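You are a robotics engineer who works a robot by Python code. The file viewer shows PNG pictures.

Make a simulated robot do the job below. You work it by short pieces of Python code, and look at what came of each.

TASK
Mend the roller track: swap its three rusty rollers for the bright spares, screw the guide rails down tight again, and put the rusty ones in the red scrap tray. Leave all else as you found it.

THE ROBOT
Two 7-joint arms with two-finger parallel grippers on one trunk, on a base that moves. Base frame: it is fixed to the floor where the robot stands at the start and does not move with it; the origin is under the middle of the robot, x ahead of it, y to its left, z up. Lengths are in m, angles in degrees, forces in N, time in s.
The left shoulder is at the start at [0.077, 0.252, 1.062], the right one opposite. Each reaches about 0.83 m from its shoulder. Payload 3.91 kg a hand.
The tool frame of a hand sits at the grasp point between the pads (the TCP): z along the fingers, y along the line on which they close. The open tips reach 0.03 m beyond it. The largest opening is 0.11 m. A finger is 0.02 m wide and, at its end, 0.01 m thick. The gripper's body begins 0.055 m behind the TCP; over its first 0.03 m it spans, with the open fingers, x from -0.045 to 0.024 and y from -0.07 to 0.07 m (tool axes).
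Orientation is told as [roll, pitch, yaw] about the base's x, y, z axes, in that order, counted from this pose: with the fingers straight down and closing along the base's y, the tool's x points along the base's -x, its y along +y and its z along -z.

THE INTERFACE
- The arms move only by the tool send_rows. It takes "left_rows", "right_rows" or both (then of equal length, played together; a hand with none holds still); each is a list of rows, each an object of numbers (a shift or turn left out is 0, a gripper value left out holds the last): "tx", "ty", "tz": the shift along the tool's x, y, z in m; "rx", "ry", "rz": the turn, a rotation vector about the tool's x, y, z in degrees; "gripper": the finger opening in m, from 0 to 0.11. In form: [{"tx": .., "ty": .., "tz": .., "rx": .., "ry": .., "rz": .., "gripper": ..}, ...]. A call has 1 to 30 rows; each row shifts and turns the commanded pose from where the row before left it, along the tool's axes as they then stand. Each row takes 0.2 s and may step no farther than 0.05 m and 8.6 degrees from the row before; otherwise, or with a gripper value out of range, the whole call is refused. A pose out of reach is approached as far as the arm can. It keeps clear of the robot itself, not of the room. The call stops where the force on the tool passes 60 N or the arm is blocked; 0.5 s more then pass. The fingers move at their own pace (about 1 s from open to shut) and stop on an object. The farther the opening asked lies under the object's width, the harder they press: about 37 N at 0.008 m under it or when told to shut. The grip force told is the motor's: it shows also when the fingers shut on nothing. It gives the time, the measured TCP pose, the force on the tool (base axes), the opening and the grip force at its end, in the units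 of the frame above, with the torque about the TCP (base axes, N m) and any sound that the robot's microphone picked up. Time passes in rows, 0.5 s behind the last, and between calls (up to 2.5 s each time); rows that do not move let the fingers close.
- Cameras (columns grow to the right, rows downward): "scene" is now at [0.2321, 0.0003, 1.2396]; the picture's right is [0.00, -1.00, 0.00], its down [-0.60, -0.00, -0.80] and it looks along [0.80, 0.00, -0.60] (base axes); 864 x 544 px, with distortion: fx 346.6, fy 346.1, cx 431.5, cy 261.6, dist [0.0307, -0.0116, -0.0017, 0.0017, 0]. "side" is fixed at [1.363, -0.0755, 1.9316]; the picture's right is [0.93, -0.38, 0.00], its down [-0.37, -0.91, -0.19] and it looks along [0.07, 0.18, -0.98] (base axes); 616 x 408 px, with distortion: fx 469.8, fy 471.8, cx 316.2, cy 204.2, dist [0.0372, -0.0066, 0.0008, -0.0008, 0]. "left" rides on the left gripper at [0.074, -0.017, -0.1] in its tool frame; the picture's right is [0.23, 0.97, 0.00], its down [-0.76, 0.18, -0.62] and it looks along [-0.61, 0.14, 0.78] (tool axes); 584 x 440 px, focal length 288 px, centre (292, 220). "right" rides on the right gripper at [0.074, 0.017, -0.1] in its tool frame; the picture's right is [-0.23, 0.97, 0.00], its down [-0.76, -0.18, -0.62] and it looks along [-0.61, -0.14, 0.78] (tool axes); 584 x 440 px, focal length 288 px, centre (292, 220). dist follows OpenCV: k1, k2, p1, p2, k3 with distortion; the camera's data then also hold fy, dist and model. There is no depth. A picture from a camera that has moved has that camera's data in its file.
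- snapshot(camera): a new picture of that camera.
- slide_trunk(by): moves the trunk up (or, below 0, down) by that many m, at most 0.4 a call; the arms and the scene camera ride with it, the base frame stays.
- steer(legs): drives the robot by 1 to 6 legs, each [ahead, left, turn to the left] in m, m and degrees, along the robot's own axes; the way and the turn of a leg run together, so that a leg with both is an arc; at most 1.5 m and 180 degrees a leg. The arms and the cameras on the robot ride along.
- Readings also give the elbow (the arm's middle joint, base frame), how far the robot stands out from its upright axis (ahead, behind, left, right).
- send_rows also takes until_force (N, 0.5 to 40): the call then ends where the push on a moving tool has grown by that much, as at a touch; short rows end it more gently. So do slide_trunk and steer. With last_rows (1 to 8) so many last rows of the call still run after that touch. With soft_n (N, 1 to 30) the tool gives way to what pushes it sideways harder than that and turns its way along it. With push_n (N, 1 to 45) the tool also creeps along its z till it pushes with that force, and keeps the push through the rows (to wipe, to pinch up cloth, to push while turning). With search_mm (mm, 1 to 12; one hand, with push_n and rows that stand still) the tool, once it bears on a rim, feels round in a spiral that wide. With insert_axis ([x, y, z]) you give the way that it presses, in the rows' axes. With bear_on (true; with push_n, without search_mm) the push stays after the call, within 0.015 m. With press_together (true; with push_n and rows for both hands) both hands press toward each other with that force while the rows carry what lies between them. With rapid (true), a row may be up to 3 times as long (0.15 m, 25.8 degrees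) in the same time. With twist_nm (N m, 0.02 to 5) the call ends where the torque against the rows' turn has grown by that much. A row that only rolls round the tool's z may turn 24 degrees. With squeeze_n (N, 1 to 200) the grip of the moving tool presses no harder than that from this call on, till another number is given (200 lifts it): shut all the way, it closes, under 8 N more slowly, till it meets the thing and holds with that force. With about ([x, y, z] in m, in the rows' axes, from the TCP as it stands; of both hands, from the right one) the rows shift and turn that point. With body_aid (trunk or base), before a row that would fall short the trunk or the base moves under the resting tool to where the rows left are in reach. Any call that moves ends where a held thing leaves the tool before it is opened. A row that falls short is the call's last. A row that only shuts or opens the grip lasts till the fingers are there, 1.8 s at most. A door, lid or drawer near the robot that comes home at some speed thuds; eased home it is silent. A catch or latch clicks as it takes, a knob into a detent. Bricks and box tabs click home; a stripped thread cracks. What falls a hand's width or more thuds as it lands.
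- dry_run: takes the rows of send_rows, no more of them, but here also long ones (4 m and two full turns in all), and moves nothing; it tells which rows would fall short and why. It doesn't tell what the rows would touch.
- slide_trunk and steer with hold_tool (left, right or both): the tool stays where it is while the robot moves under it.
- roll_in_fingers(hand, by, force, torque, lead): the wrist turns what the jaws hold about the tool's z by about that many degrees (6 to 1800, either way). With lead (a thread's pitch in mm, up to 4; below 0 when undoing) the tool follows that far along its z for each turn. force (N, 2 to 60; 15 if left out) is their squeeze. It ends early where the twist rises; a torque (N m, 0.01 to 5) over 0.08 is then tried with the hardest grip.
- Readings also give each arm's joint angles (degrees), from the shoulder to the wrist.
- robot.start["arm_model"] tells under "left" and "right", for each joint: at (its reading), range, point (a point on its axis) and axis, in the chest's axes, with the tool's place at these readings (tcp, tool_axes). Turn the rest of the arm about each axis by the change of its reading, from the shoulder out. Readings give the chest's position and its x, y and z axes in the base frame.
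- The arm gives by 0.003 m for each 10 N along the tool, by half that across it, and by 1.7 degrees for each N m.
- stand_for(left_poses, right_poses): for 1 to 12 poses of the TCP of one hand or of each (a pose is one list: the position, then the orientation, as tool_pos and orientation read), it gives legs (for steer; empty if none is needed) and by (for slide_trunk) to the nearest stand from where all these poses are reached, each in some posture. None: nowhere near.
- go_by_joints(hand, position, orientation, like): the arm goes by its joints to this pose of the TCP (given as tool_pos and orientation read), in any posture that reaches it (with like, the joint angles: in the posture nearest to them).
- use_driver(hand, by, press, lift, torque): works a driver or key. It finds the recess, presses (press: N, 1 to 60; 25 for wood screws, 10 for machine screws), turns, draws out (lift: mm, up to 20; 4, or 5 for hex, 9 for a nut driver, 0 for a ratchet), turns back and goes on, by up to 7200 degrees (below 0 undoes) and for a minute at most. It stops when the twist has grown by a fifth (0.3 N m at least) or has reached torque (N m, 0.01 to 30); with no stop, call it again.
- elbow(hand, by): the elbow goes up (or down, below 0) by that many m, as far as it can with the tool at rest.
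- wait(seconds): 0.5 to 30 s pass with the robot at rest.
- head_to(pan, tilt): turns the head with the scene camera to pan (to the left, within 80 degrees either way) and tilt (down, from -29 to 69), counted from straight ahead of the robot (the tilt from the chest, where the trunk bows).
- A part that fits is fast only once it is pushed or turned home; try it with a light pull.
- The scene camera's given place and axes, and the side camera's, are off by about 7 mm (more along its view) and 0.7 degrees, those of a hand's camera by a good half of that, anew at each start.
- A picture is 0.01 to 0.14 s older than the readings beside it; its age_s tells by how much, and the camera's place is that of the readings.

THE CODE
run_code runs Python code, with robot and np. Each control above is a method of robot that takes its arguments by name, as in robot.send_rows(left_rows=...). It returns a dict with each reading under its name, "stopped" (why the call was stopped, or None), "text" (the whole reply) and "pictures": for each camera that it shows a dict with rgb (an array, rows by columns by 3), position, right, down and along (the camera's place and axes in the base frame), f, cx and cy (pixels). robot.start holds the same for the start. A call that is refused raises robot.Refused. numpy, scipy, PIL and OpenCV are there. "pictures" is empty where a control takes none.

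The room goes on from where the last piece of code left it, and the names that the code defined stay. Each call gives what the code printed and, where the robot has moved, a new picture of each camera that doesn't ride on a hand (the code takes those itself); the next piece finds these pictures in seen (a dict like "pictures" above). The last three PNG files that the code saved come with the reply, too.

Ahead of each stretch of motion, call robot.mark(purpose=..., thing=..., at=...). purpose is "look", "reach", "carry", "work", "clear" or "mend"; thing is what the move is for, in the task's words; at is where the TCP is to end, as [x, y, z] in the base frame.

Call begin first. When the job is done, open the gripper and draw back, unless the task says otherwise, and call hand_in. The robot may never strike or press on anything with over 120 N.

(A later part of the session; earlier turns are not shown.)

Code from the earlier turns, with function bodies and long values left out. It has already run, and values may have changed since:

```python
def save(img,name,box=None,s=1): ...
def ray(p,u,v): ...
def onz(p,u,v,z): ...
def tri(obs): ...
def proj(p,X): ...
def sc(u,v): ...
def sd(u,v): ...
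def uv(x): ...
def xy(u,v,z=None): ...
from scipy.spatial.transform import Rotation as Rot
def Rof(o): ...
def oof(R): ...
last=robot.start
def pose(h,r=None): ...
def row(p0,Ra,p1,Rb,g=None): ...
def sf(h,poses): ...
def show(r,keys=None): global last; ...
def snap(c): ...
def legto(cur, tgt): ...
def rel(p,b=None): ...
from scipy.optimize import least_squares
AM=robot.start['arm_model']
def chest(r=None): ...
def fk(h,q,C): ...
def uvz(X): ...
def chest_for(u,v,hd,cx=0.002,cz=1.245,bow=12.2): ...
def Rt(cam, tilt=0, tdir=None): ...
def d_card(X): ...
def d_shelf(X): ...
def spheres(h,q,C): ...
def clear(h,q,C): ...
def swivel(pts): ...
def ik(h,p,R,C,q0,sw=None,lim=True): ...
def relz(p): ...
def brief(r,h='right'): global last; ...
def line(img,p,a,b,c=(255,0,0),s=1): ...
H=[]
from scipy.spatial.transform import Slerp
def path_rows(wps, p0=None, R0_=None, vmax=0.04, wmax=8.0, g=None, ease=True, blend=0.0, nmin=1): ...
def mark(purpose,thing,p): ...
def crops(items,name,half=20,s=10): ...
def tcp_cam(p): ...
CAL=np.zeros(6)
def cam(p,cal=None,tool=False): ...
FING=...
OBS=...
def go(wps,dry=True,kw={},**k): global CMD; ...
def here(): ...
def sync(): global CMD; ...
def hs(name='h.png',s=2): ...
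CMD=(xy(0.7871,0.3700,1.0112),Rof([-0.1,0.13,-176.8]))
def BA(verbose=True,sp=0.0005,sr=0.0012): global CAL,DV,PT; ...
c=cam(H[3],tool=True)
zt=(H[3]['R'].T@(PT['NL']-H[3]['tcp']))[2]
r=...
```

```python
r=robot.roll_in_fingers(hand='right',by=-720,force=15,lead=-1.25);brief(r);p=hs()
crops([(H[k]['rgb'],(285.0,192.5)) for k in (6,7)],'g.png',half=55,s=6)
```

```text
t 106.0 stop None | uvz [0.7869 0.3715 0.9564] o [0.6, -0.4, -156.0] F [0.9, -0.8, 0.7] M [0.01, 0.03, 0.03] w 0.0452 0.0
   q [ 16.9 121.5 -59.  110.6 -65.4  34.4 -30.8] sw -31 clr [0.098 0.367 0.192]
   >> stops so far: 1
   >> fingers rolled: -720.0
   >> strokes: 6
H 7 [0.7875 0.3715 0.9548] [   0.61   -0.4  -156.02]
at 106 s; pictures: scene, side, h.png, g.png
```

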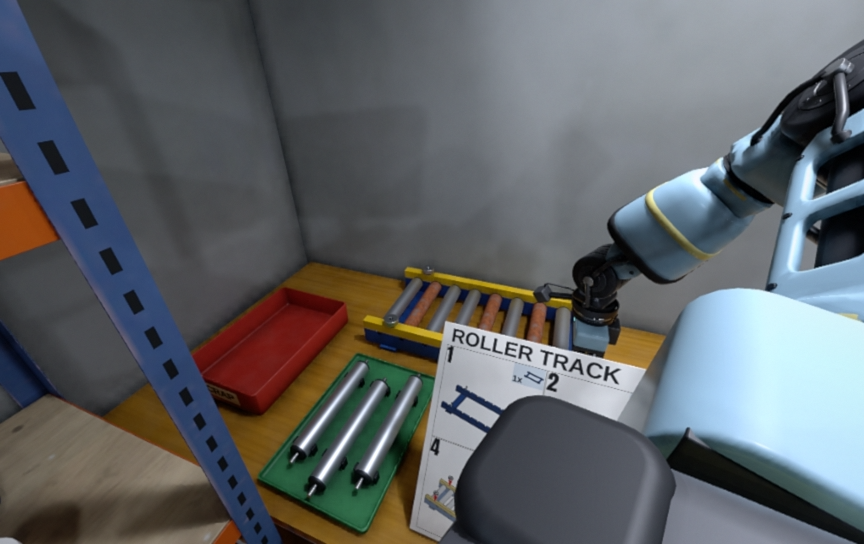

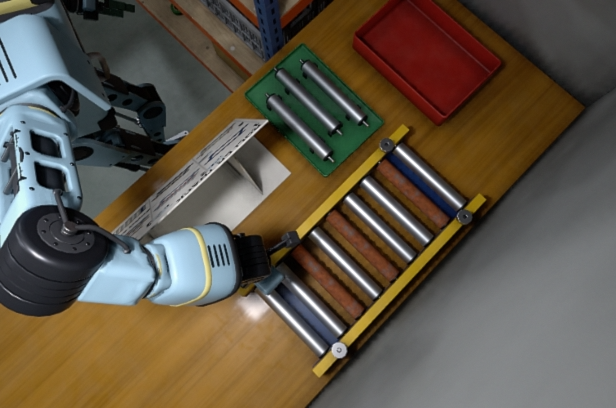

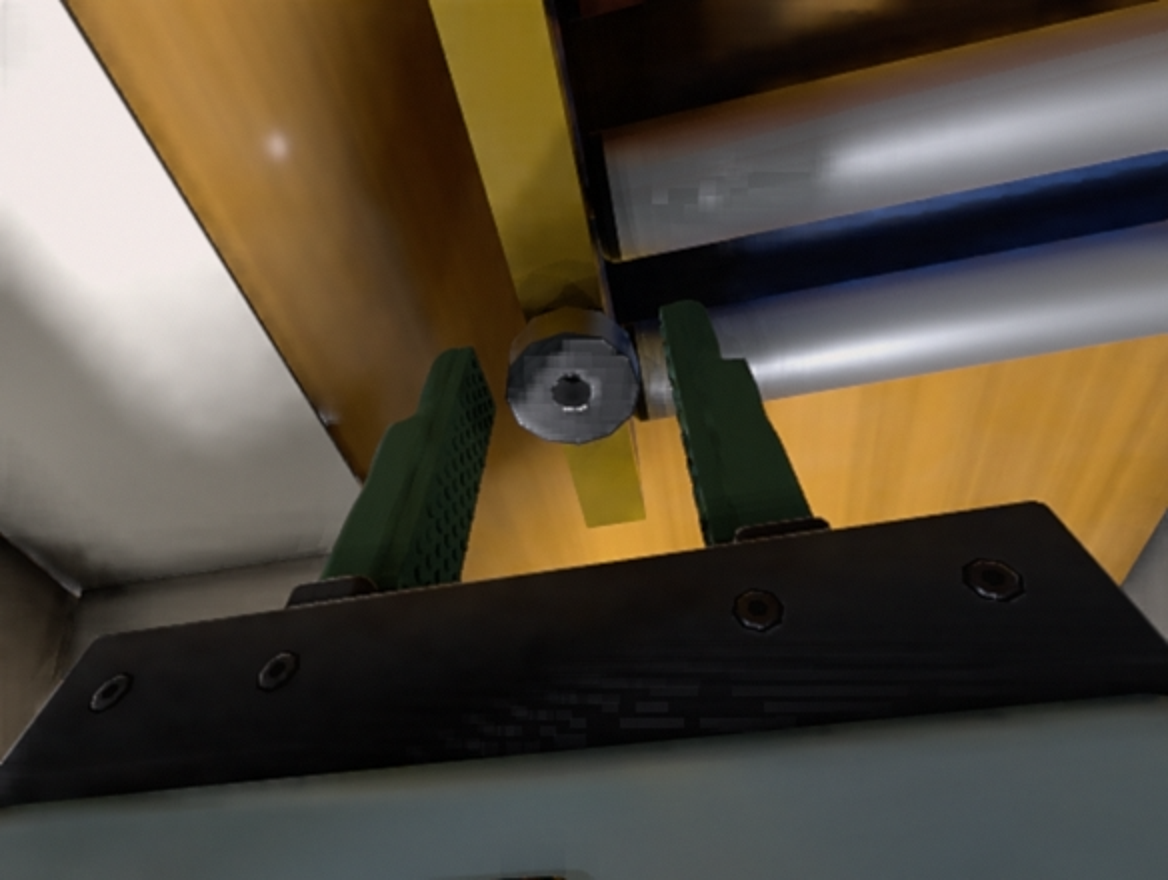

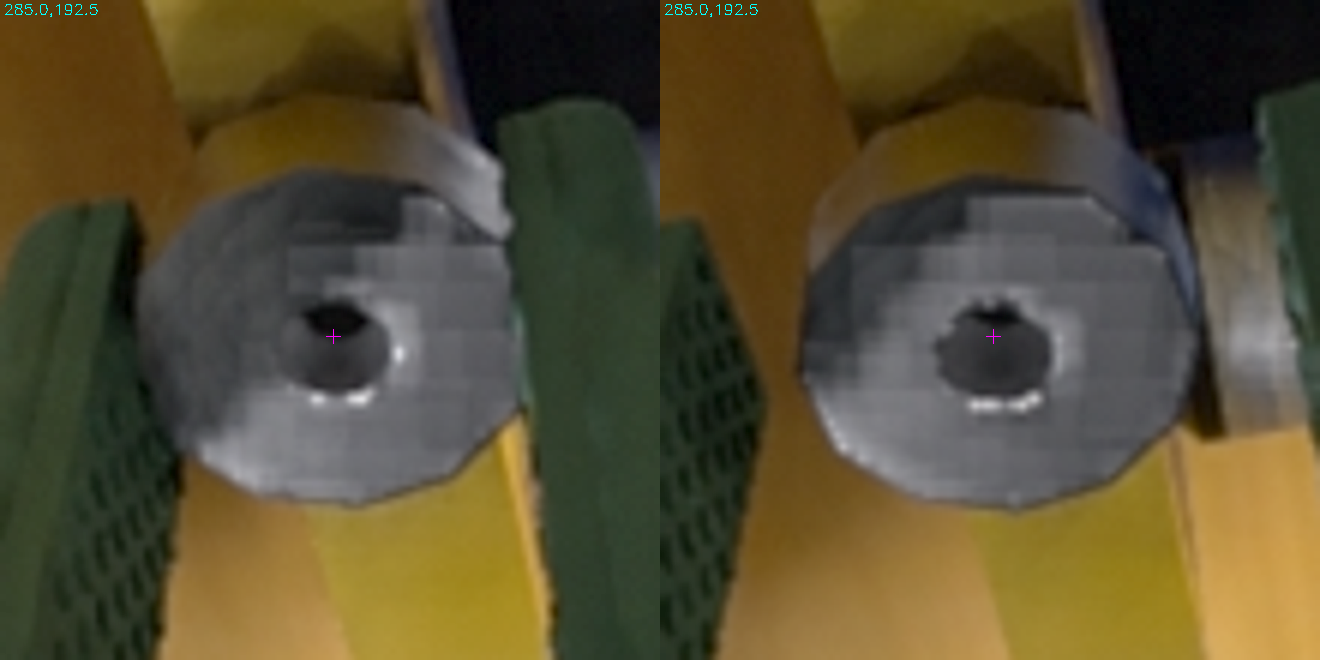

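```python
import datetime;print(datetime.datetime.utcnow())
r=robot.roll_in_fingers(hand='right',by=-1800,force=15,lead=-1.25);brief(r);p=hs()
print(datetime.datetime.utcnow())
```

```text
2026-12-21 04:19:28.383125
t 189.5 stop None | uvz [0.7868 0.3721 0.9598] o [0.2, 0.2, 167.5] F [-0.3, -0.8, -1.2] M [0.0, -0.04, -0.04] w 0.0449 0.0
   q [  9.9 124.5 -56.8 110.4 -56.2  29.9  -0.9] sw -25 clr [0.101 0.367 0.177]
   >> stops so far: 1
   >> fingers rolled: -923.0
   >> strokes: 8
H 8 [0.7867 0.3727 0.9589] [  0.16   0.3  167.42]
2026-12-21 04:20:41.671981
at 190 s; pictures: scene, side, h.png
```

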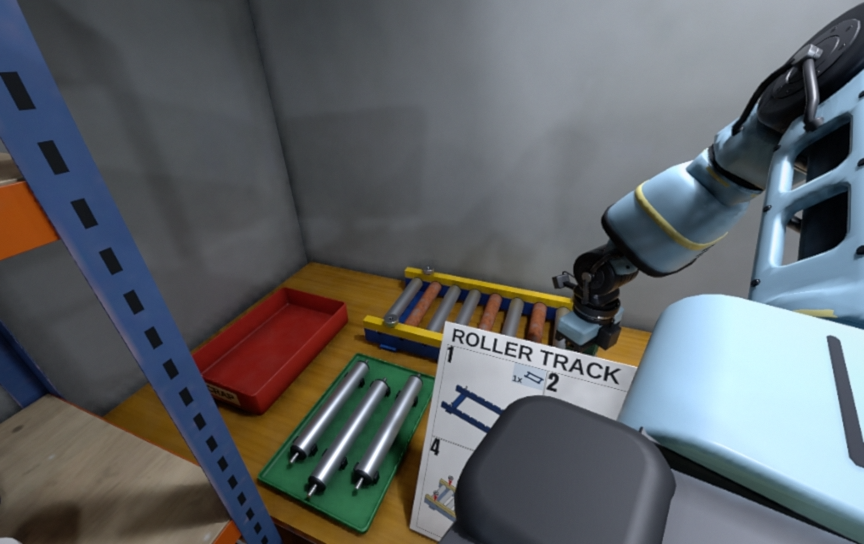

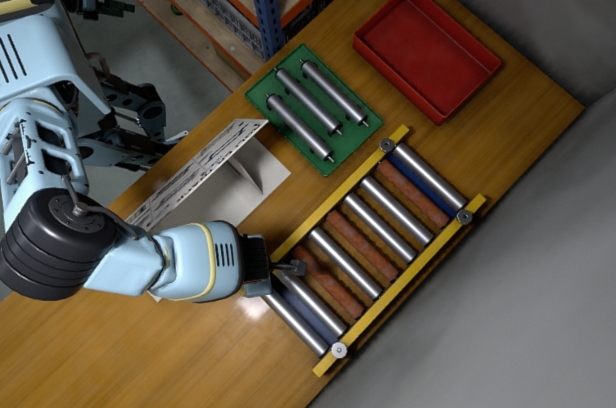

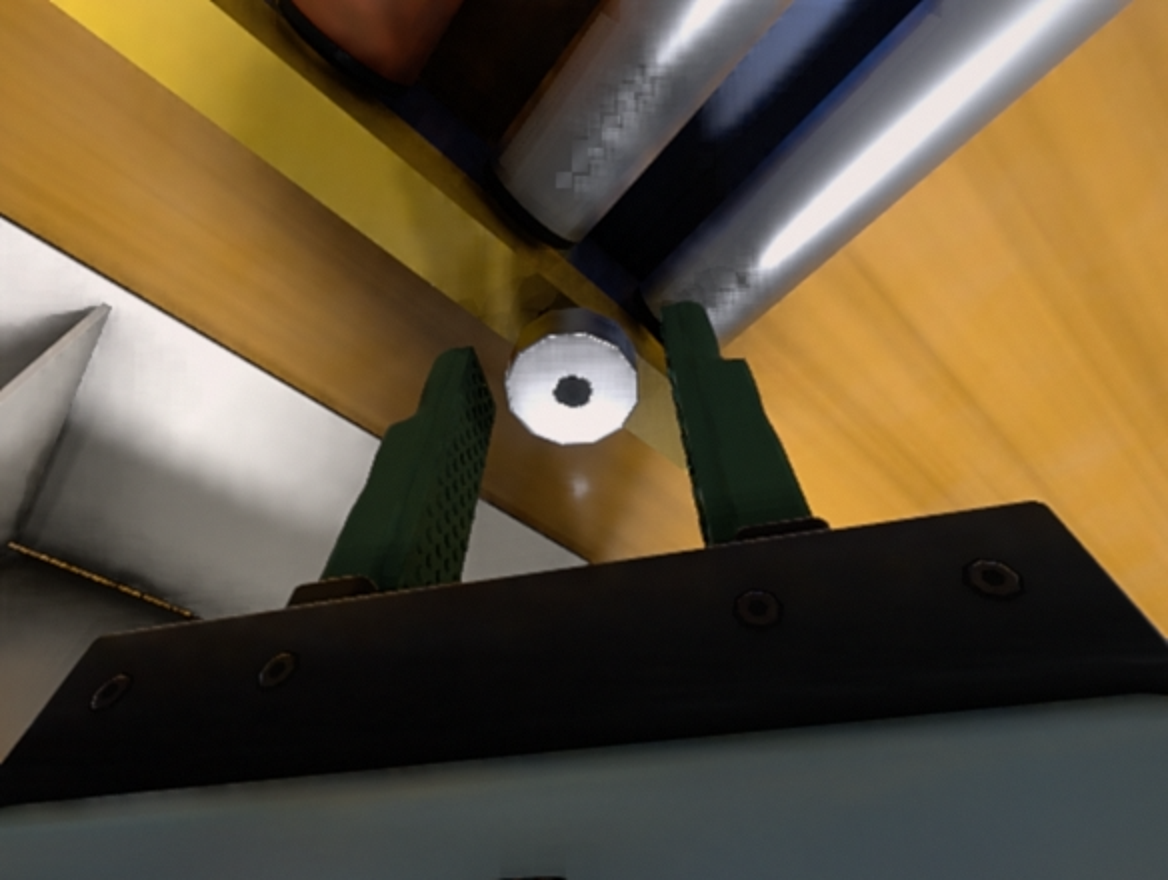

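```python
r=robot.roll_in_fingers(hand='right',by=-900,force=15,lead=-1.25);brief(r);p=hs()
```

```text
t 197.6 stop it has come off its thread and is still held | uvz [0.7854 0.3728 0.9663] o [-0.1, -0.2, -32.5] F [0.5, -0.6, -0.4] M [-0.03, -0.02, -0.03] w 0.031 14.7
   q [  36.2  118.2  -67.3  110.9  -74.5   45.3 -150.3] sw -44 clr [0.074 0.367 0.2  ]
   >> stops so far: 1
   >> fingers rolled: -160.0
   >> strokes: 2
   >> stopped: it has come off its thread and is still held
H 9 [0.7847 0.3722 0.9653] [ -0.13  -0.04 -32.51]
at 198 s; pictures: scene, side, h.png
```

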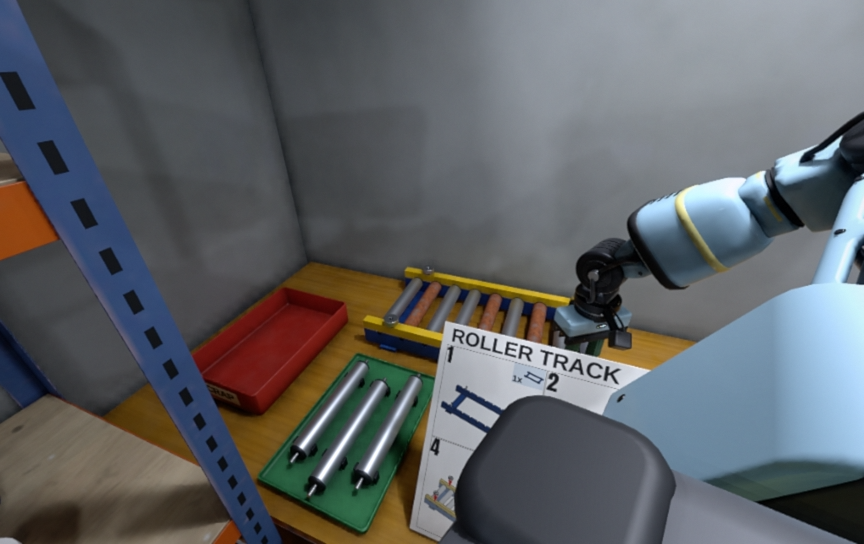

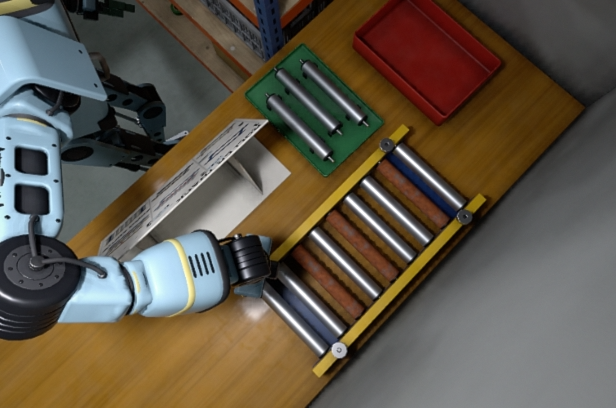

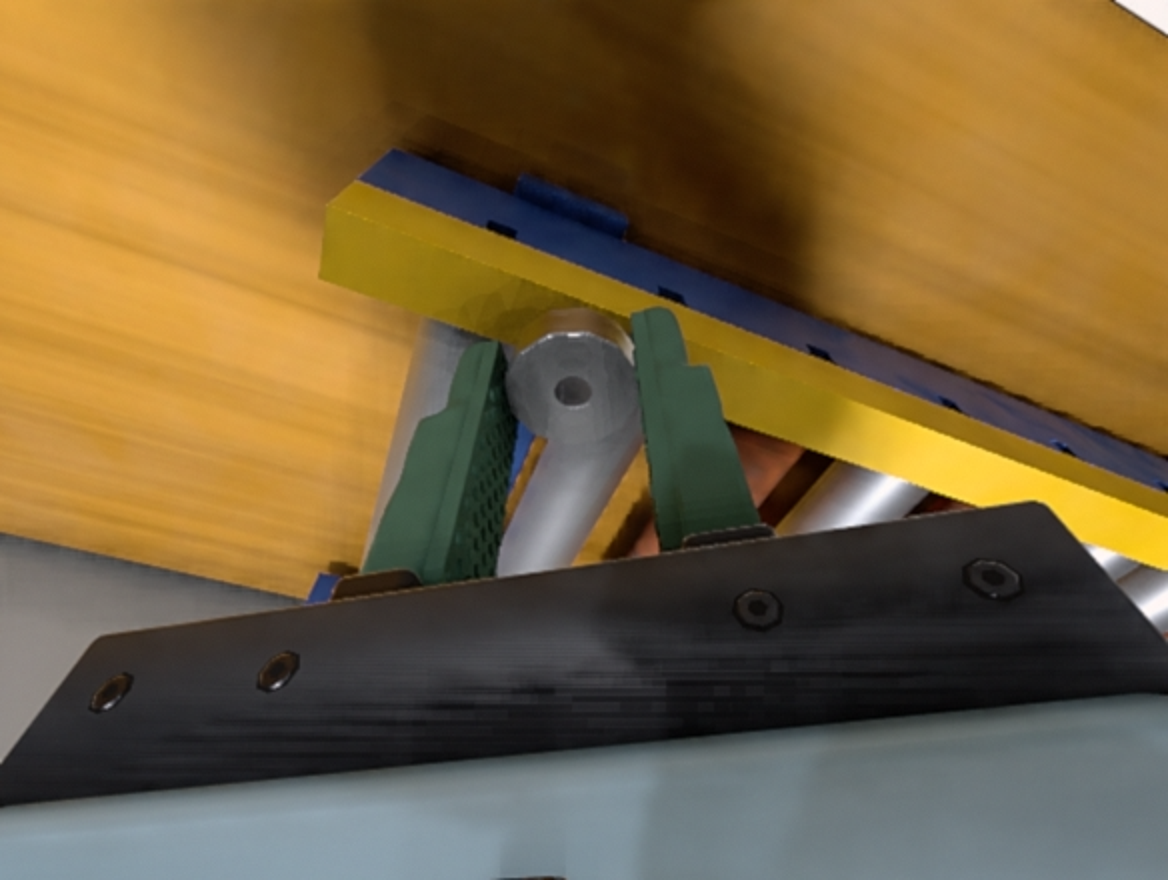

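```python
def sim(wps,q=None,h='right',C=None,pr=True,**k):
    # min-norm prediction of the posture along the rows
    C=C or chest();q=np.array(last[h+'_joint angles'] if q is None else q,float);lo,hi=np.array(AM[h]['range']).T
    p,R=fk(h,q,C)[:2];worst=np.full(3,9.);mm=999
    for w in wps:
        n=int(max(np.linalg.norm(w[0]-p)/0.015,np.degrees(Rot.from_matrix(R.T@w[1]).magnitude())/5))+1
        sl=Slerp([0,1],Rot.from_matrix([R,w[1]]))
        for j in range(1,n+1):
            pt=p+(w[0]-p)*j/n;Rt_=sl([j/n]).as_matrix()[0]
            for it in range(3):
                a,T,pts,ax=fk(h,q,C);J=np.vstack([np.cross(ax,a-pts).T,ax.T])
                e=np.r_[pt-a,Rot.from_matrix(Rt_@T.T).as_rotvec()]
                q=np.clip(q+np.degrees(J.T@np.linalg.solve(J@J.T+1e-6*np.eye(6),e)),lo,hi)
            worst=np.minimum(worst,clear(h,q,C));mm=min(mm,np.minimum(q-lo,hi-q).min())
        p,R=w[0],w[1]
        if pr: print('  sim',uvz(p)[0].round(3),q.round(0),'sw',round(swivel(fk(h,q,C)[2])),'clr',clear(h,q,C).round(3),'worst',worst.round(3),'margin',round(mm))
    return q
sync()
NLxy=np.array([0.7863,0.3722])
w=[(xy(0.785,0.372,0.985),CMD[1]),(xy(0.69,0.42,0.975),Rt(45)),(xy(0.675,0.43,0.897),Rt(20))]
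sim(w)
```

```text
synced [0.7847 0.3722 0.9653] [ -0.13  -0.04 -32.51]
  sim [0.785 0.372 0.985] [  37.  120.  -66.  111.  -72.   47. -152.] sw -45 clr [0.066 0.367 0.199] worst [0.066 0.367 0.199] margin 20
  sim [0.69  0.42  0.975] [  33.  123.  -78.  100.  -52.   39. -102.] sw -30 clr [0.124 0.367 0.147] worst [0.066 0.367 0.147] margin 20
  sim [0.675 0.43  0.897] [ 27. 113. -82.  92. -47.  31. -82.] sw -23 clr [0.104 0.367 0.131] worst [0.066 0.367 0.131] margin 20
at 198 s; pictures: none, as the robot has not moved
```

```python
mark('carry','near nut of the guide rail',xy(0.675,0.43,0.883))
r=go(w,blend=0.6)
r=robot.send_rows(right_rows=[dict(tz=0.004)]*6,until_force=2.5);brief(r);p=hs()
```

```text
t 201.2 stop None | uvz [0.6755 0.431  0.8965] o [0.2, -0.1, -136.9] F [0.8, 0.4, -0.1] M [-0.01, 0.01, 0.0] w 0.0305 35.6
   q [ 26.9 112.8 -81.9  91.7 -47.1  30.7 -82.5] sw -23 clr [0.104 0.367 0.131]
   >> right joints allow a turn about the tool's z of: [340.0, -100.0]
   >> stops so far: 1
t 202.7 stop stopped in row 5 (right hand): the force on the tool changed by as much as was asked; the commanded pose now lies on the row's line, as far along as the tool got | uvz [0.6765 0.4305 0.8826] o [0.2, -0.1, -136.8] F [-1.0, -0.2, -0.9] M [0.01, -0.02, -0.03] w 0.0305 35.0
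   q [ 26.3 110.9 -81.9  90.7 -47.6  29.7 -82.1] sw -23 clr [0.101 0.367 0.132]
   >> right joints allow a turn about the tool's z of: [340.0, -100.0]
   >> stops so far: 1
   >> stopped in row 5 (right hand): the force on the tool changed by as much as was asked; the commanded pose now lies on the row's line, as far along as the tool got
H 10 [0.6759 0.4302 0.8825] [   0.04   -0.13 -136.87]
at 203 s; pictures: scene, side, h.png
```

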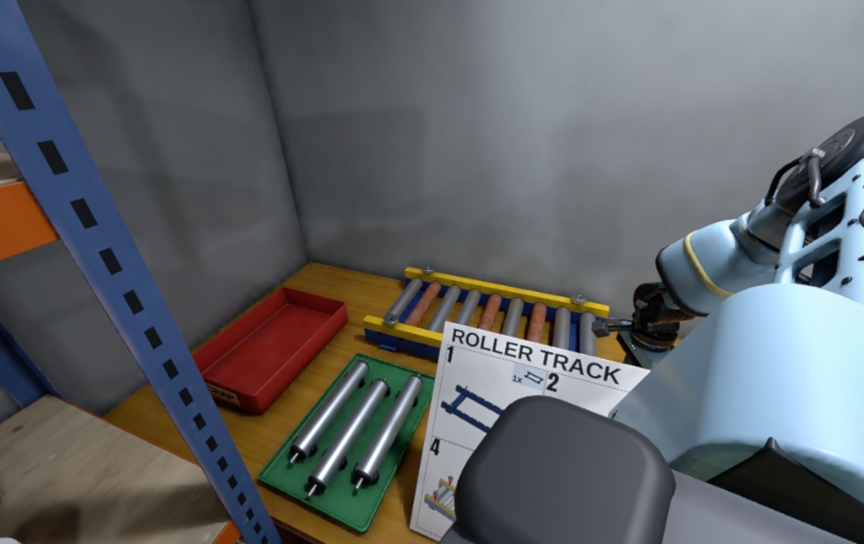

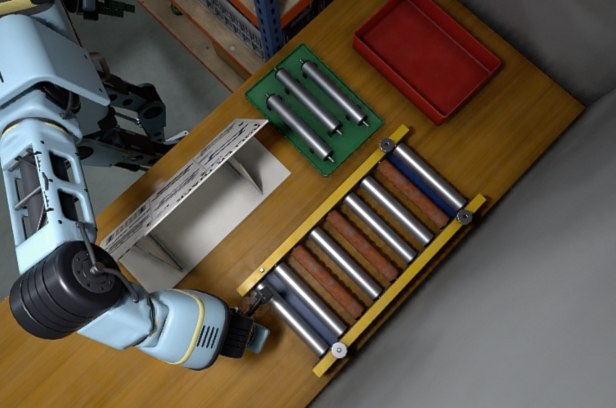

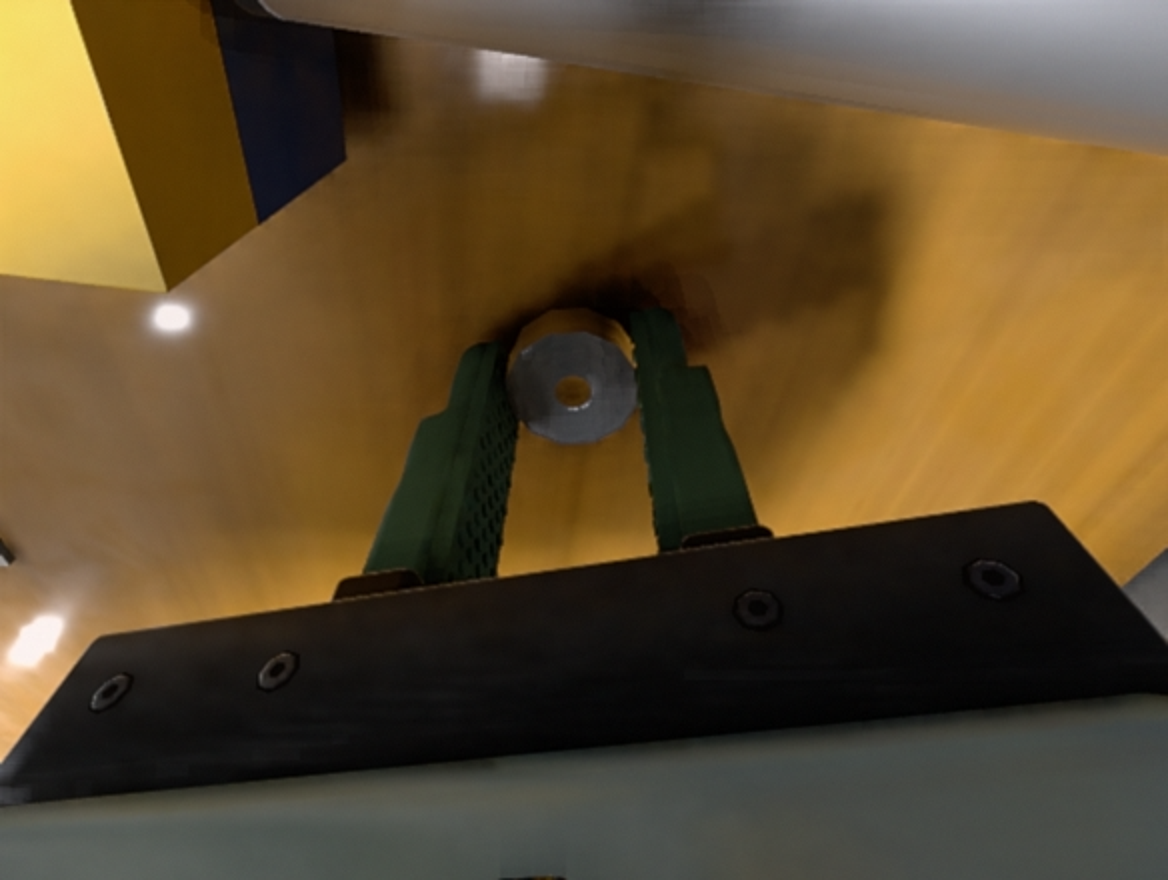

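```python
NUT1=(H[10]['tcp'].copy(),H[10]['R'].copy())
q1=sim([(xy(0.675,0.43,0.96),Rt(20)),(xy(0.76,0.40,1.03),Rt(20))])
for st in [(0.885,-0.287,-4),(0.885,-0.287,4),(0.885,-0.287,12)]:
    C=chest_for(*st);print(st,uvz(fk('right',q1,C)[0]))
    W=lambda u,v,z,c,*t:(xy(u,v,z),Rt(c,*t))
    seq=[W(1.164,.372,1.01,0),W(1.164,.372,.954,-10),W(1.164,.372,.99,120),W(1.245,.44,.97,90),W(1.245,.44,.883,90),W(1.245,.44,.98,90),W(.973,.372,1.0,0),W(.973,.372,.942,0),W(.973,.372,1.0,0),W(1.275,.34,1.0,90),W(1.275,.34,.885,90),W(1.275,.34,1.0,90),
     W(1.134,.487,1.0,90),W(1.134,.487,.915,90),W(1.134,.46,1.0,90),W(1.41,.28,1.0,90),W(1.41,.28,.885,90),W(1.41,.28,1.0,90),W(1.193,.185,1.0,90),W(1.193,.185,.89,90),W(1.193,.185,1.,90),W(.865,.487,1.,90),W(.865,.487,.915,90),W(.865,.487,1.,90),W(1.074,.186,1.0,90,20,180),W(1.074,.186,.89,90,20,180)]
    sim(seq,q=q1,C=C)
```

```text
93 0.185 0.89 ] [-41. 145. -12. 112. -52.  12. -78.] sw -10 clr [0.121 0.088 0.378] worst [0.063 0.088 0.091] margin 0
  sim [1.193 0.185 1.   ] [-18. 143. -16. 119. -49.  28. -83.] sw -21 clr [0.125 0.088 0.376] worst [0.063 0.088 0.091] margin 0
  sim [0.865 0.487 1.   ] [  43.  123.  -93.   82.  -40.   49. -157.] sw -29 clr [0.146 0.213 0.091] worst [0.046 0.088 0.091] margin 0
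  sim [0.865 0.487 0.915] [  47.  113. -102.   77.  -38.   40. -158.] sw -24 clr [0.115 0.213 0.091] worst [0.046 0.088 0.091] margin 0
  sim [0.865 0.487 1.   ] [  43.  123.  -93.   82.  -40.   49. -157.] sw -29 clr [0.146 0.213 0.091] worst [0.046 0.088 0.091] margin 0
  sim [1.074 0.186 1.   ] [-14. 143. -25. 127. -52.  41. -84.] sw -18 clr [0.036 0.098 0.372] worst [0.017 0.088 0.091] margin 0
  sim [1.074 0.186 0.89 ] [-40. 140. -17. 119. -59.  26. -75.] sw -10 clr [0.059 0.098 0.365] worst [0.017 0.088 0.091] margin 0
(0.885, -0.287, 4) [[1.1134 0.3512 1.0304]]
  sim [1.164 0.372 1.01 ] [  3. 127. -51.  95. -35.  40. -33.] sw -22 clr [0.158 0.175 0.19 ] worst [0.116 0.175 0.19 ] margin 17
  sim [1.164 0.372 0.954] [ -6. 122. -47.  93. -35.  34. -24.] sw -19 clr [0.135 0.171 0.192] worst [0.116 0.171 0.19 ] margin 17
  sim [1.164 0.372 0.99 ] [  24.  116.  -55.   95.  -61.   51. -137.] sw -43 clr [0.133 0.178 0.201] worst [0.116 0.171 0.189] margin 17
  sim [1.245 0.44  0.97 ] [  15.   84.   -9.   62.  -92.   82. -114.] sw -87 clr [0.026 0.178 0.138] worst [0.026 0.171 0.138] margin 17
  sim [1.245 0.44  0.883] [  23.   73.  -15.   53. -102.   78. -118.] sw -94 clr [-0.017  0.176  0.138] worst [-0.017  0.171  0.138] margin 17
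  sim [1.245 0.44  0.98 ] [  14.   86.   -8.   62.  -91.   82. -113.] sw -86 clr [0.031 0.178 0.138] worst [-0.017  0.171  0.138] margin 17
  sim [0.973 0.372 1.   ] [ 25. 135. -89. 110. -31.  28. -57.] sw -14 clr [0.093 0.178 0.19 ] worst [-0.017  0.171  0.138] margin 12
  sim [0.973 0.372 0.942] [ 23. 126. -90. 108. -32.  21. -56.] sw -11 clr [0.099 0.178 0.19 ] worst [-0.017  0.171  0.138] margin 12
  sim [0.973 0.372 1.   ] [ 25. 135. -89. 110. -31.  28. -57.] sw -14 clr [0.093 0.178 0.19 ] worst [-0.017  0.171  0.138] margin 12
  sim [1.275 0.34  1.   ] [ -7. 110. -14.  84. -64.  60. -99.] sw -51 clr [0.122 0.173 0.238] worst [-0.017  0.171  0.138] margin 12
  sim [1.275 0.34  0.885] [ -44.  108.    8.   76.  -62.   47. -101.] sw -42 clr [0.082 0.162 0.238] worst [-0.017  0.162  0.138] margin 12
  sim [1.275 0.34  1.   ] [ -6. 108. -13.  84. -67.  62. -98.] sw -54 clr [0.116 0.174 0.238] worst [-0.017  0.162  0.138] margin 12
  sim [1.134 0.487 1.   ] [  23.  109.  -58.   67.  -49.   60. -133.] sw -41 clr [0.119 0.178 0.091] worst [-0.017  0.162  0.091] margin 12
  sim [1.134 0.487 0.915] [  20.   99.  -58.   62.  -52.   54. -133.] sw -41 clr [0.075 0.178 0.091] worst [-0.017  0.162  0.091] margin 12
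  sim [1.134 0.46  1.   ] [  22.  113.  -59.   76.  -48.   55. -129.] sw -38 clr [0.13  0.178 0.118] worst [-0.017  0.162  0.091] margin 12
  sim [1.41 0.28 1.  ] [ -49.  126.   21.   61.  -49.   63. -100.] sw -42 clr [0.138 0.113 0.298] worst [-0.017  0.113  0.091] margin 12
  sim [1.41  0.28  0.885] [ -66.  130.   26.   52.  -42.   53. -105.] sw -36 clr [0.126 0.097 0.299] worst [-0.017  0.097  0.091] margin 0
  sim [1.41 0.28 1.  ] [ -49.  127.   19.   61.  -47.   62. -100.] sw -40 clr [0.14  0.111 0.298] worst [-0.017  0.097  0.091] margin 0
  sim [1.193 0.185 1.   ] [  5. 126. -31. 124. -74.  40. -67.] sw -39 clr [0.125 0.088 0.33 ] worst [-0.017  0.088  0.091] margin 0
  sim [1.193 0.185 0.89 ] [-19. 114. -19. 117. -94.  35. -54.] sw -39 clr [0.085 0.088 0.303] worst [-0.017  0.088  0.091] margin 0
  sim [1.193 0.185 1.   ] [  5. 126. -31. 124. -73.  40. -68.] sw -39 clr [0.125 0.088 0.331] worst [-0.017  0.088  0.091] margin 0
  sim [0.865 0.487 1.   ] [  63.  131. -108.   80.  -48.   53. -157.] sw -37 clr [0.143 0.178 0.091] worst [-0.017  0.088  0.091] margin 0
  sim [0.865 0.487 0.915] [  72.  123. -121.   75.  -48.   45. -158.] sw -33 clr [0.105 0.178 0.091] worst [-0.017  0.088  0.091] margin 0
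  sim [0.865 0.487 1.   ] [  63.  131. -108.   80.  -48.   53. -157.] sw -37 clr [0.143 0.178 0.091] worst [-0.017  0.088  0.091] margin 0
  sim [1.074 0.186 1.   ] [  8. 131. -43. 132. -68.  49. -74.] sw -31 clr [0.036 0.098 0.343] worst [-0.017  0.088  0.091] margin 0
  sim [1.074 0.186 0.89 ] [-11. 114. -34. 124. -87.  46. -61.] sw -33 clr [0.045 0.098 0.299] worst [-0.017  0.088  0.091] margin 0
(0.885, -0.287, 12) [[1.2    0.3132 1.0304]]
  sim [1.164 0.372 1.01 ] [ 15. 129. -71.  98. -30.  38. -40.] sw -18 clr [0.163 0.142 0.19 ] worst [0.155 0.142 0.19 ] margin 16
  sim [1.164 0.372 0.954] [  9. 122. -69.  96. -29.  31. -32.] sw -15 clr [0.14  0.137 0.192] worst [0.14  0.137 0.19 ] margin 16
  sim [1.164 0.372 0.99 ] [  41.  122.  -78.   97.  -59.   47. -142.] sw -39 clr [0.135 0.144 0.201] worst [0.135 0.137 0.189] margin 16
  sim [1.245 0.44  0.97 ] [  34.  104.  -63.   66.  -58.   61. -120.] sw -49 clr [0.096 0.144 0.138] worst [0.096 0.137 0.138] margin 16
  sim [1.245 0.44  0.883] [  32.   94.  -66.   59.  -58.   54. -123.] sw -46 clr [0.056 0.139 0.138] worst [0.056 0.137 0.138] margin 16
  sim [1.245 0.44  0.98 ] [  34.  105.  -62.   67.  -58.   62. -120.] sw -49 clr [0.099 0.144 0.138] worst [0.056 0.137 0.138] margin 16
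  sim [0.973 0.372 1.   ] [  35.  138. -105.  109.  -27.   28.  -65.] sw -13 clr [0.093 0.144 0.19 ] worst [0.056 0.137 0.138] margin 9
  sim [0.973 0.372 0.942] [  38.  130. -110.  107.  -28.   21.  -64.] sw -10 clr [0.097 0.144 0.19 ] worst [0.056 0.137 0.138] margin 9
  sim [0.973 0.372 1.   ] [  35.  138. -105.  109.  -28.   28.  -65.] sw -13 clr [0.093 0.144 0.19 ] worst [0.056 0.137 0.138] margin 9
  sim [1.275 0.34  1.   ] [  21.  114.  -49.   88.  -59.   55. -102.] sw -45 clr [0.138 0.141 0.238] worst [0.056 0.137 0.138] margin 9
  sim [1.275 0.34  0.885] [ 14.  99. -47.  81. -69.  48. -99.] sw -47 clr [0.081 0.137 0.238] worst [0.056 0.137 0.138] margin 9
  sim [1.275 0.34  1.   ] [  20.  114.  -49.   88.  -59.   54. -102.] sw -45 clr [0.139 0.141 0.238] worst [0.056 0.137 0.138] margin 9
  sim [1.134 0.487 1.   ] [  40.  115.  -84.   69.  -41.   56. -139.] sw -33 clr [0.131 0.144 0.091] worst [0.056 0.137 0.091] margin 9
  sim [1.134 0.487 0.915] [  42.  105.  -93.   63.  -38.   48. -142.] sw -28 clr [0.091 0.144 0.091] worst [0.056 0.137 0.091] margin 9
  sim [1.134 0.46  1.   ] [  39.  119.  -83.   77.  -43.   52. -135.] sw -32 clr [0.14  0.144 0.118] worst [0.056 0.137 0.091] margin 9
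  sim [1.41 0.28 1.  ] [-34. 109.  16.  70. -65.  67. -93.] sw -57 clr [0.128 0.11  0.294] worst [0.056 0.11  0.091] margin 9
  sim [1.41  0.28  0.885] [-62. 114.  25.  62. -53.  51. -99.] sw -41 clr [0.125 0.086 0.298] worst [0.056 0.086 0.091] margin 4
  sim [1.41 0.28 1.  ] [-34. 109.  16.  70. -65.  67. -93.] sw -57 clr [0.128 0.11  0.294] worst [0.056 0.086 0.091] margin 4
  sim [1.193 0.185 1.   ] [ 30. 125. -57. 129. -80.  44. -67.] sw -44 clr [0.123 0.088 0.325] worst [0.056 0.086 0.091] margin 4
  sim [1.193 0.185 0.89 ] [  21.  109.  -60.  122. -100.   38.  -54.] sw -42 clr [0.08  0.088 0.297] worst [0.056 0.086 0.091] margin 4
  sim [1.193 0.185 1.   ] [ 29. 125. -57. 129. -79.  43. -67.] sw -43 clr [0.124 0.088 0.326] worst [0.056 0.086 0.091] margin 4
  sim [0.865 0.487 1.   ] [  76.  141. -115.   76.  -55.   58. -159.] sw -44 clr [0.132 0.144 0.091] worst [0.046 0.086 0.091] margin 4
  sim [0.865 0.487 0.915] [  86.  136. -127.   71.  -57.   51. -159.] sw -43 clr [0.088 0.144 0.091] worst [0.046 0.086 0.091] margin 4
  sim [0.865 0.487 1.   ] [  76.  141. -115.   76.  -55.   58. -159.] sw -44 clr [0.132 0.144 0.091] worst [0.046 0.086 0.091] margin 4
  sim [1.074 0.186 1.   ] [ 27. 132. -66. 135. -74.  51. -74.] sw -32 clr [0.036 0.098 0.344] worst [0.017 0.086 0.091] margin 4
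  sim [1.074 0.186 0.89 ] [ 18. 113. -68. 127. -92.  44. -60.] sw -31 clr [0.048 0.098 0.302] worst [0.017 0.086 0.091] margin 4
at 203 s; pictures: none, as the robot has not moved
```

```python
sync()
mark('clear','near nut of the guide rail',xy(0.715,0.43,1.03))
robot.send_rows(right_rows=[dict(gripper=0.046)],squeeze_n=200)
r=go([(xy(0.676,0.43,0.95),CMD[1]),(xy(0.715,0.43,1.04),Rt(20))],blend=0.5)
p=hs('h0.png')
cur=last['robot x, y, heading'];m1=list(xy(0.82,-0.287))+[23-11];tg=list(xy(0.885,-0.29))+[23+12]
mark('reach','second nut of the guide rail',xy(1.164,0.372,1.04))
r=robot.steer(legs=[legto(cur,m1),legto(m1,tg)]);brief(r);print(r['robot x, y, heading'],uv(r['robot x, y, heading']))
p=hs()
```

```text
synced [0.6759 0.4302 0.8825] [   0.04   -0.13 -136.87]
t 205.0 stop None | uvz [0.7128 0.4288 1.0388] o [0.1, 0.3, -137.3] F [0.4, 0.2, -0.2] M [0.0, -0.03, -0.02] w 0.0455 0.1
   q [ 27.4 129.9 -69.7  99.5 -44.   45.4 -79.3] sw -30 clr [0.146 0.367 0.133]
   >> right joints allow a turn about the tool's z of: [320.0, -100.0]
   >> stops so far: 1
H 11 [0.713  0.4303 1.0385] [   0.23    0.29 -137.37]
t 207.3 stop None | uvz [1.1737 0.3594 1.038 ] o [0.2, 0.3, -106.2] F [-0.2, -0.9, 0.5] M [-0.01, 0.0, 0.02] w 0.0455 0.1
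   q [ 27.3 129.9 -69.7  99.4 -44.   45.4 -79.3] sw -30 clr [0.159 0.147 0.209]
   >> stops so far: 1
[1.1038, 0.6739, 35.7] [ 0.8775 -0.289 ]
H 12 [1.1735 0.36   1.0381] [   0.23    0.35 -106.22]
at 207 s; pictures: scene, side, h0.png, h.png
```

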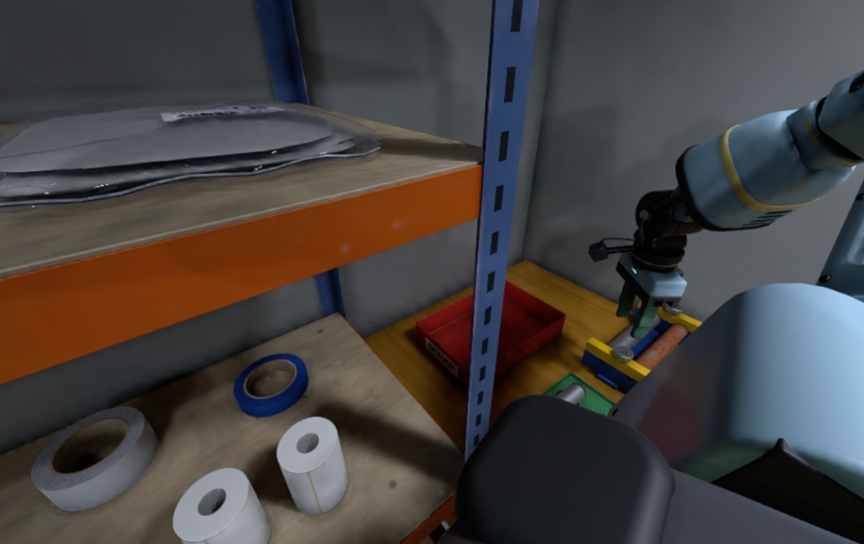

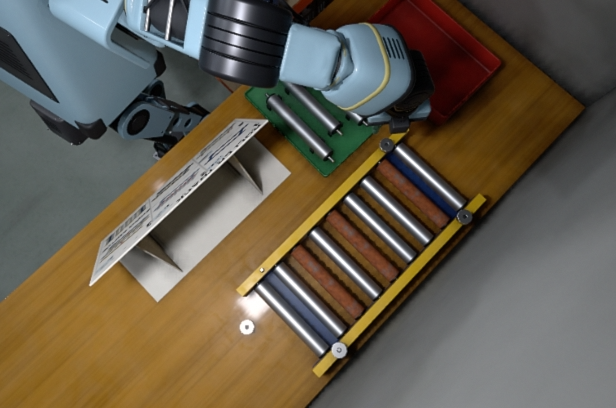

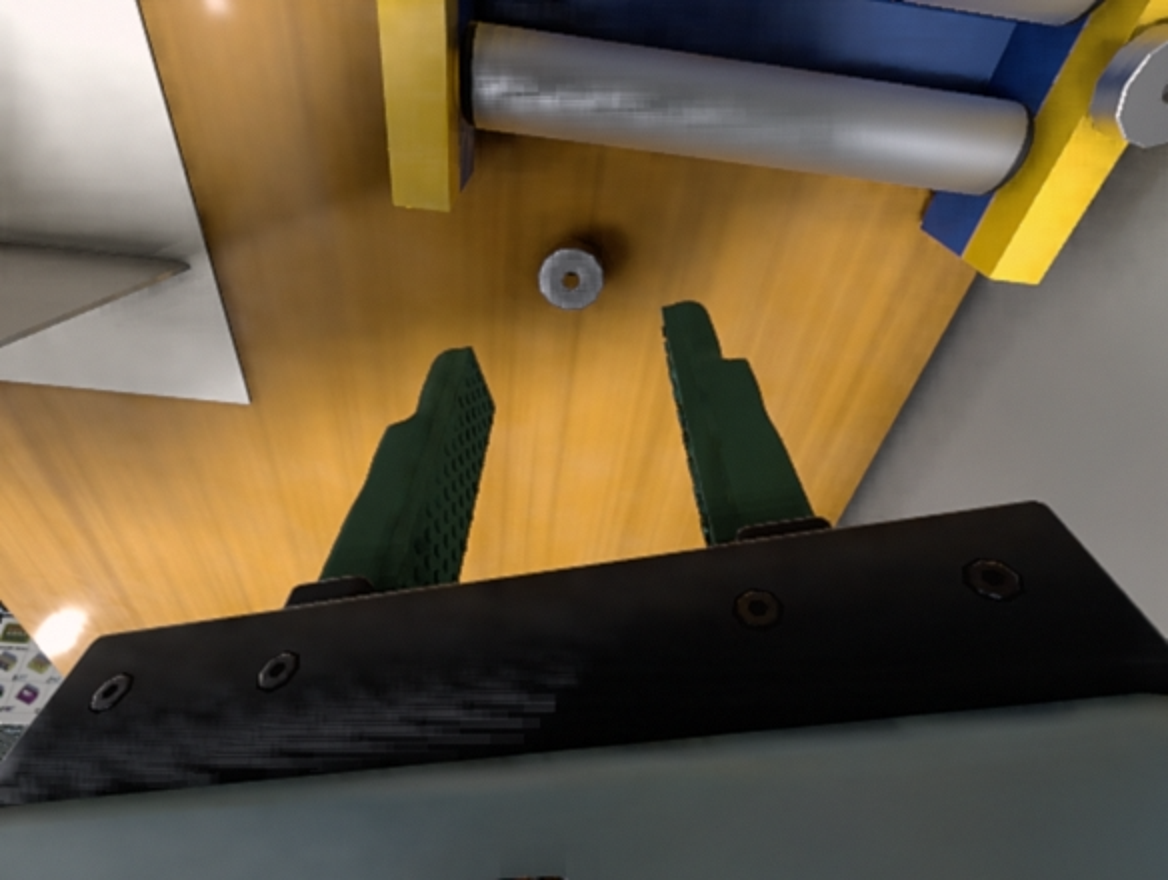

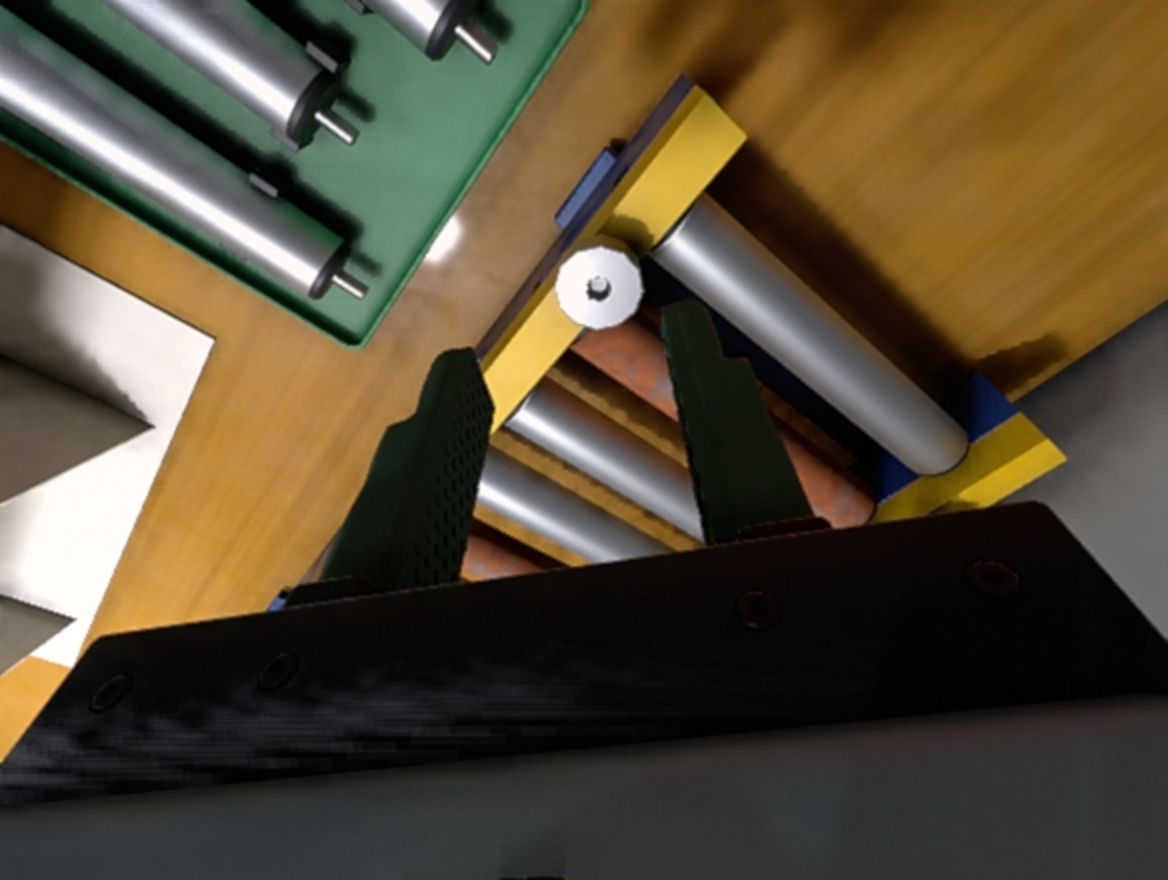

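```python
NEW=[('nr_out',11,392.5,206),('nr_in',11,449,211),('fr_out',11,1038,284),('fr_in',11,992,278),('nut1',11,570,280),('sup',11,190,267),('nr_in',10,166,291),('nut1',10,573,392),('nr_out',9,326,203),('nr_in',9,319,277),('nr_out',6,589,532),('nr_in',7,645,519),('FL',12,598,287.5),('sup2',12,153,427),('sup',12,76,620),('sup2',8,110,305)]
crops([(H[k]['rgb'],(u/2-.25,v/2-.25)) for n,k,u,v in NEW],'g.png',half=16,s=10)
```

```text
at 207 s; pictures: g.png
```

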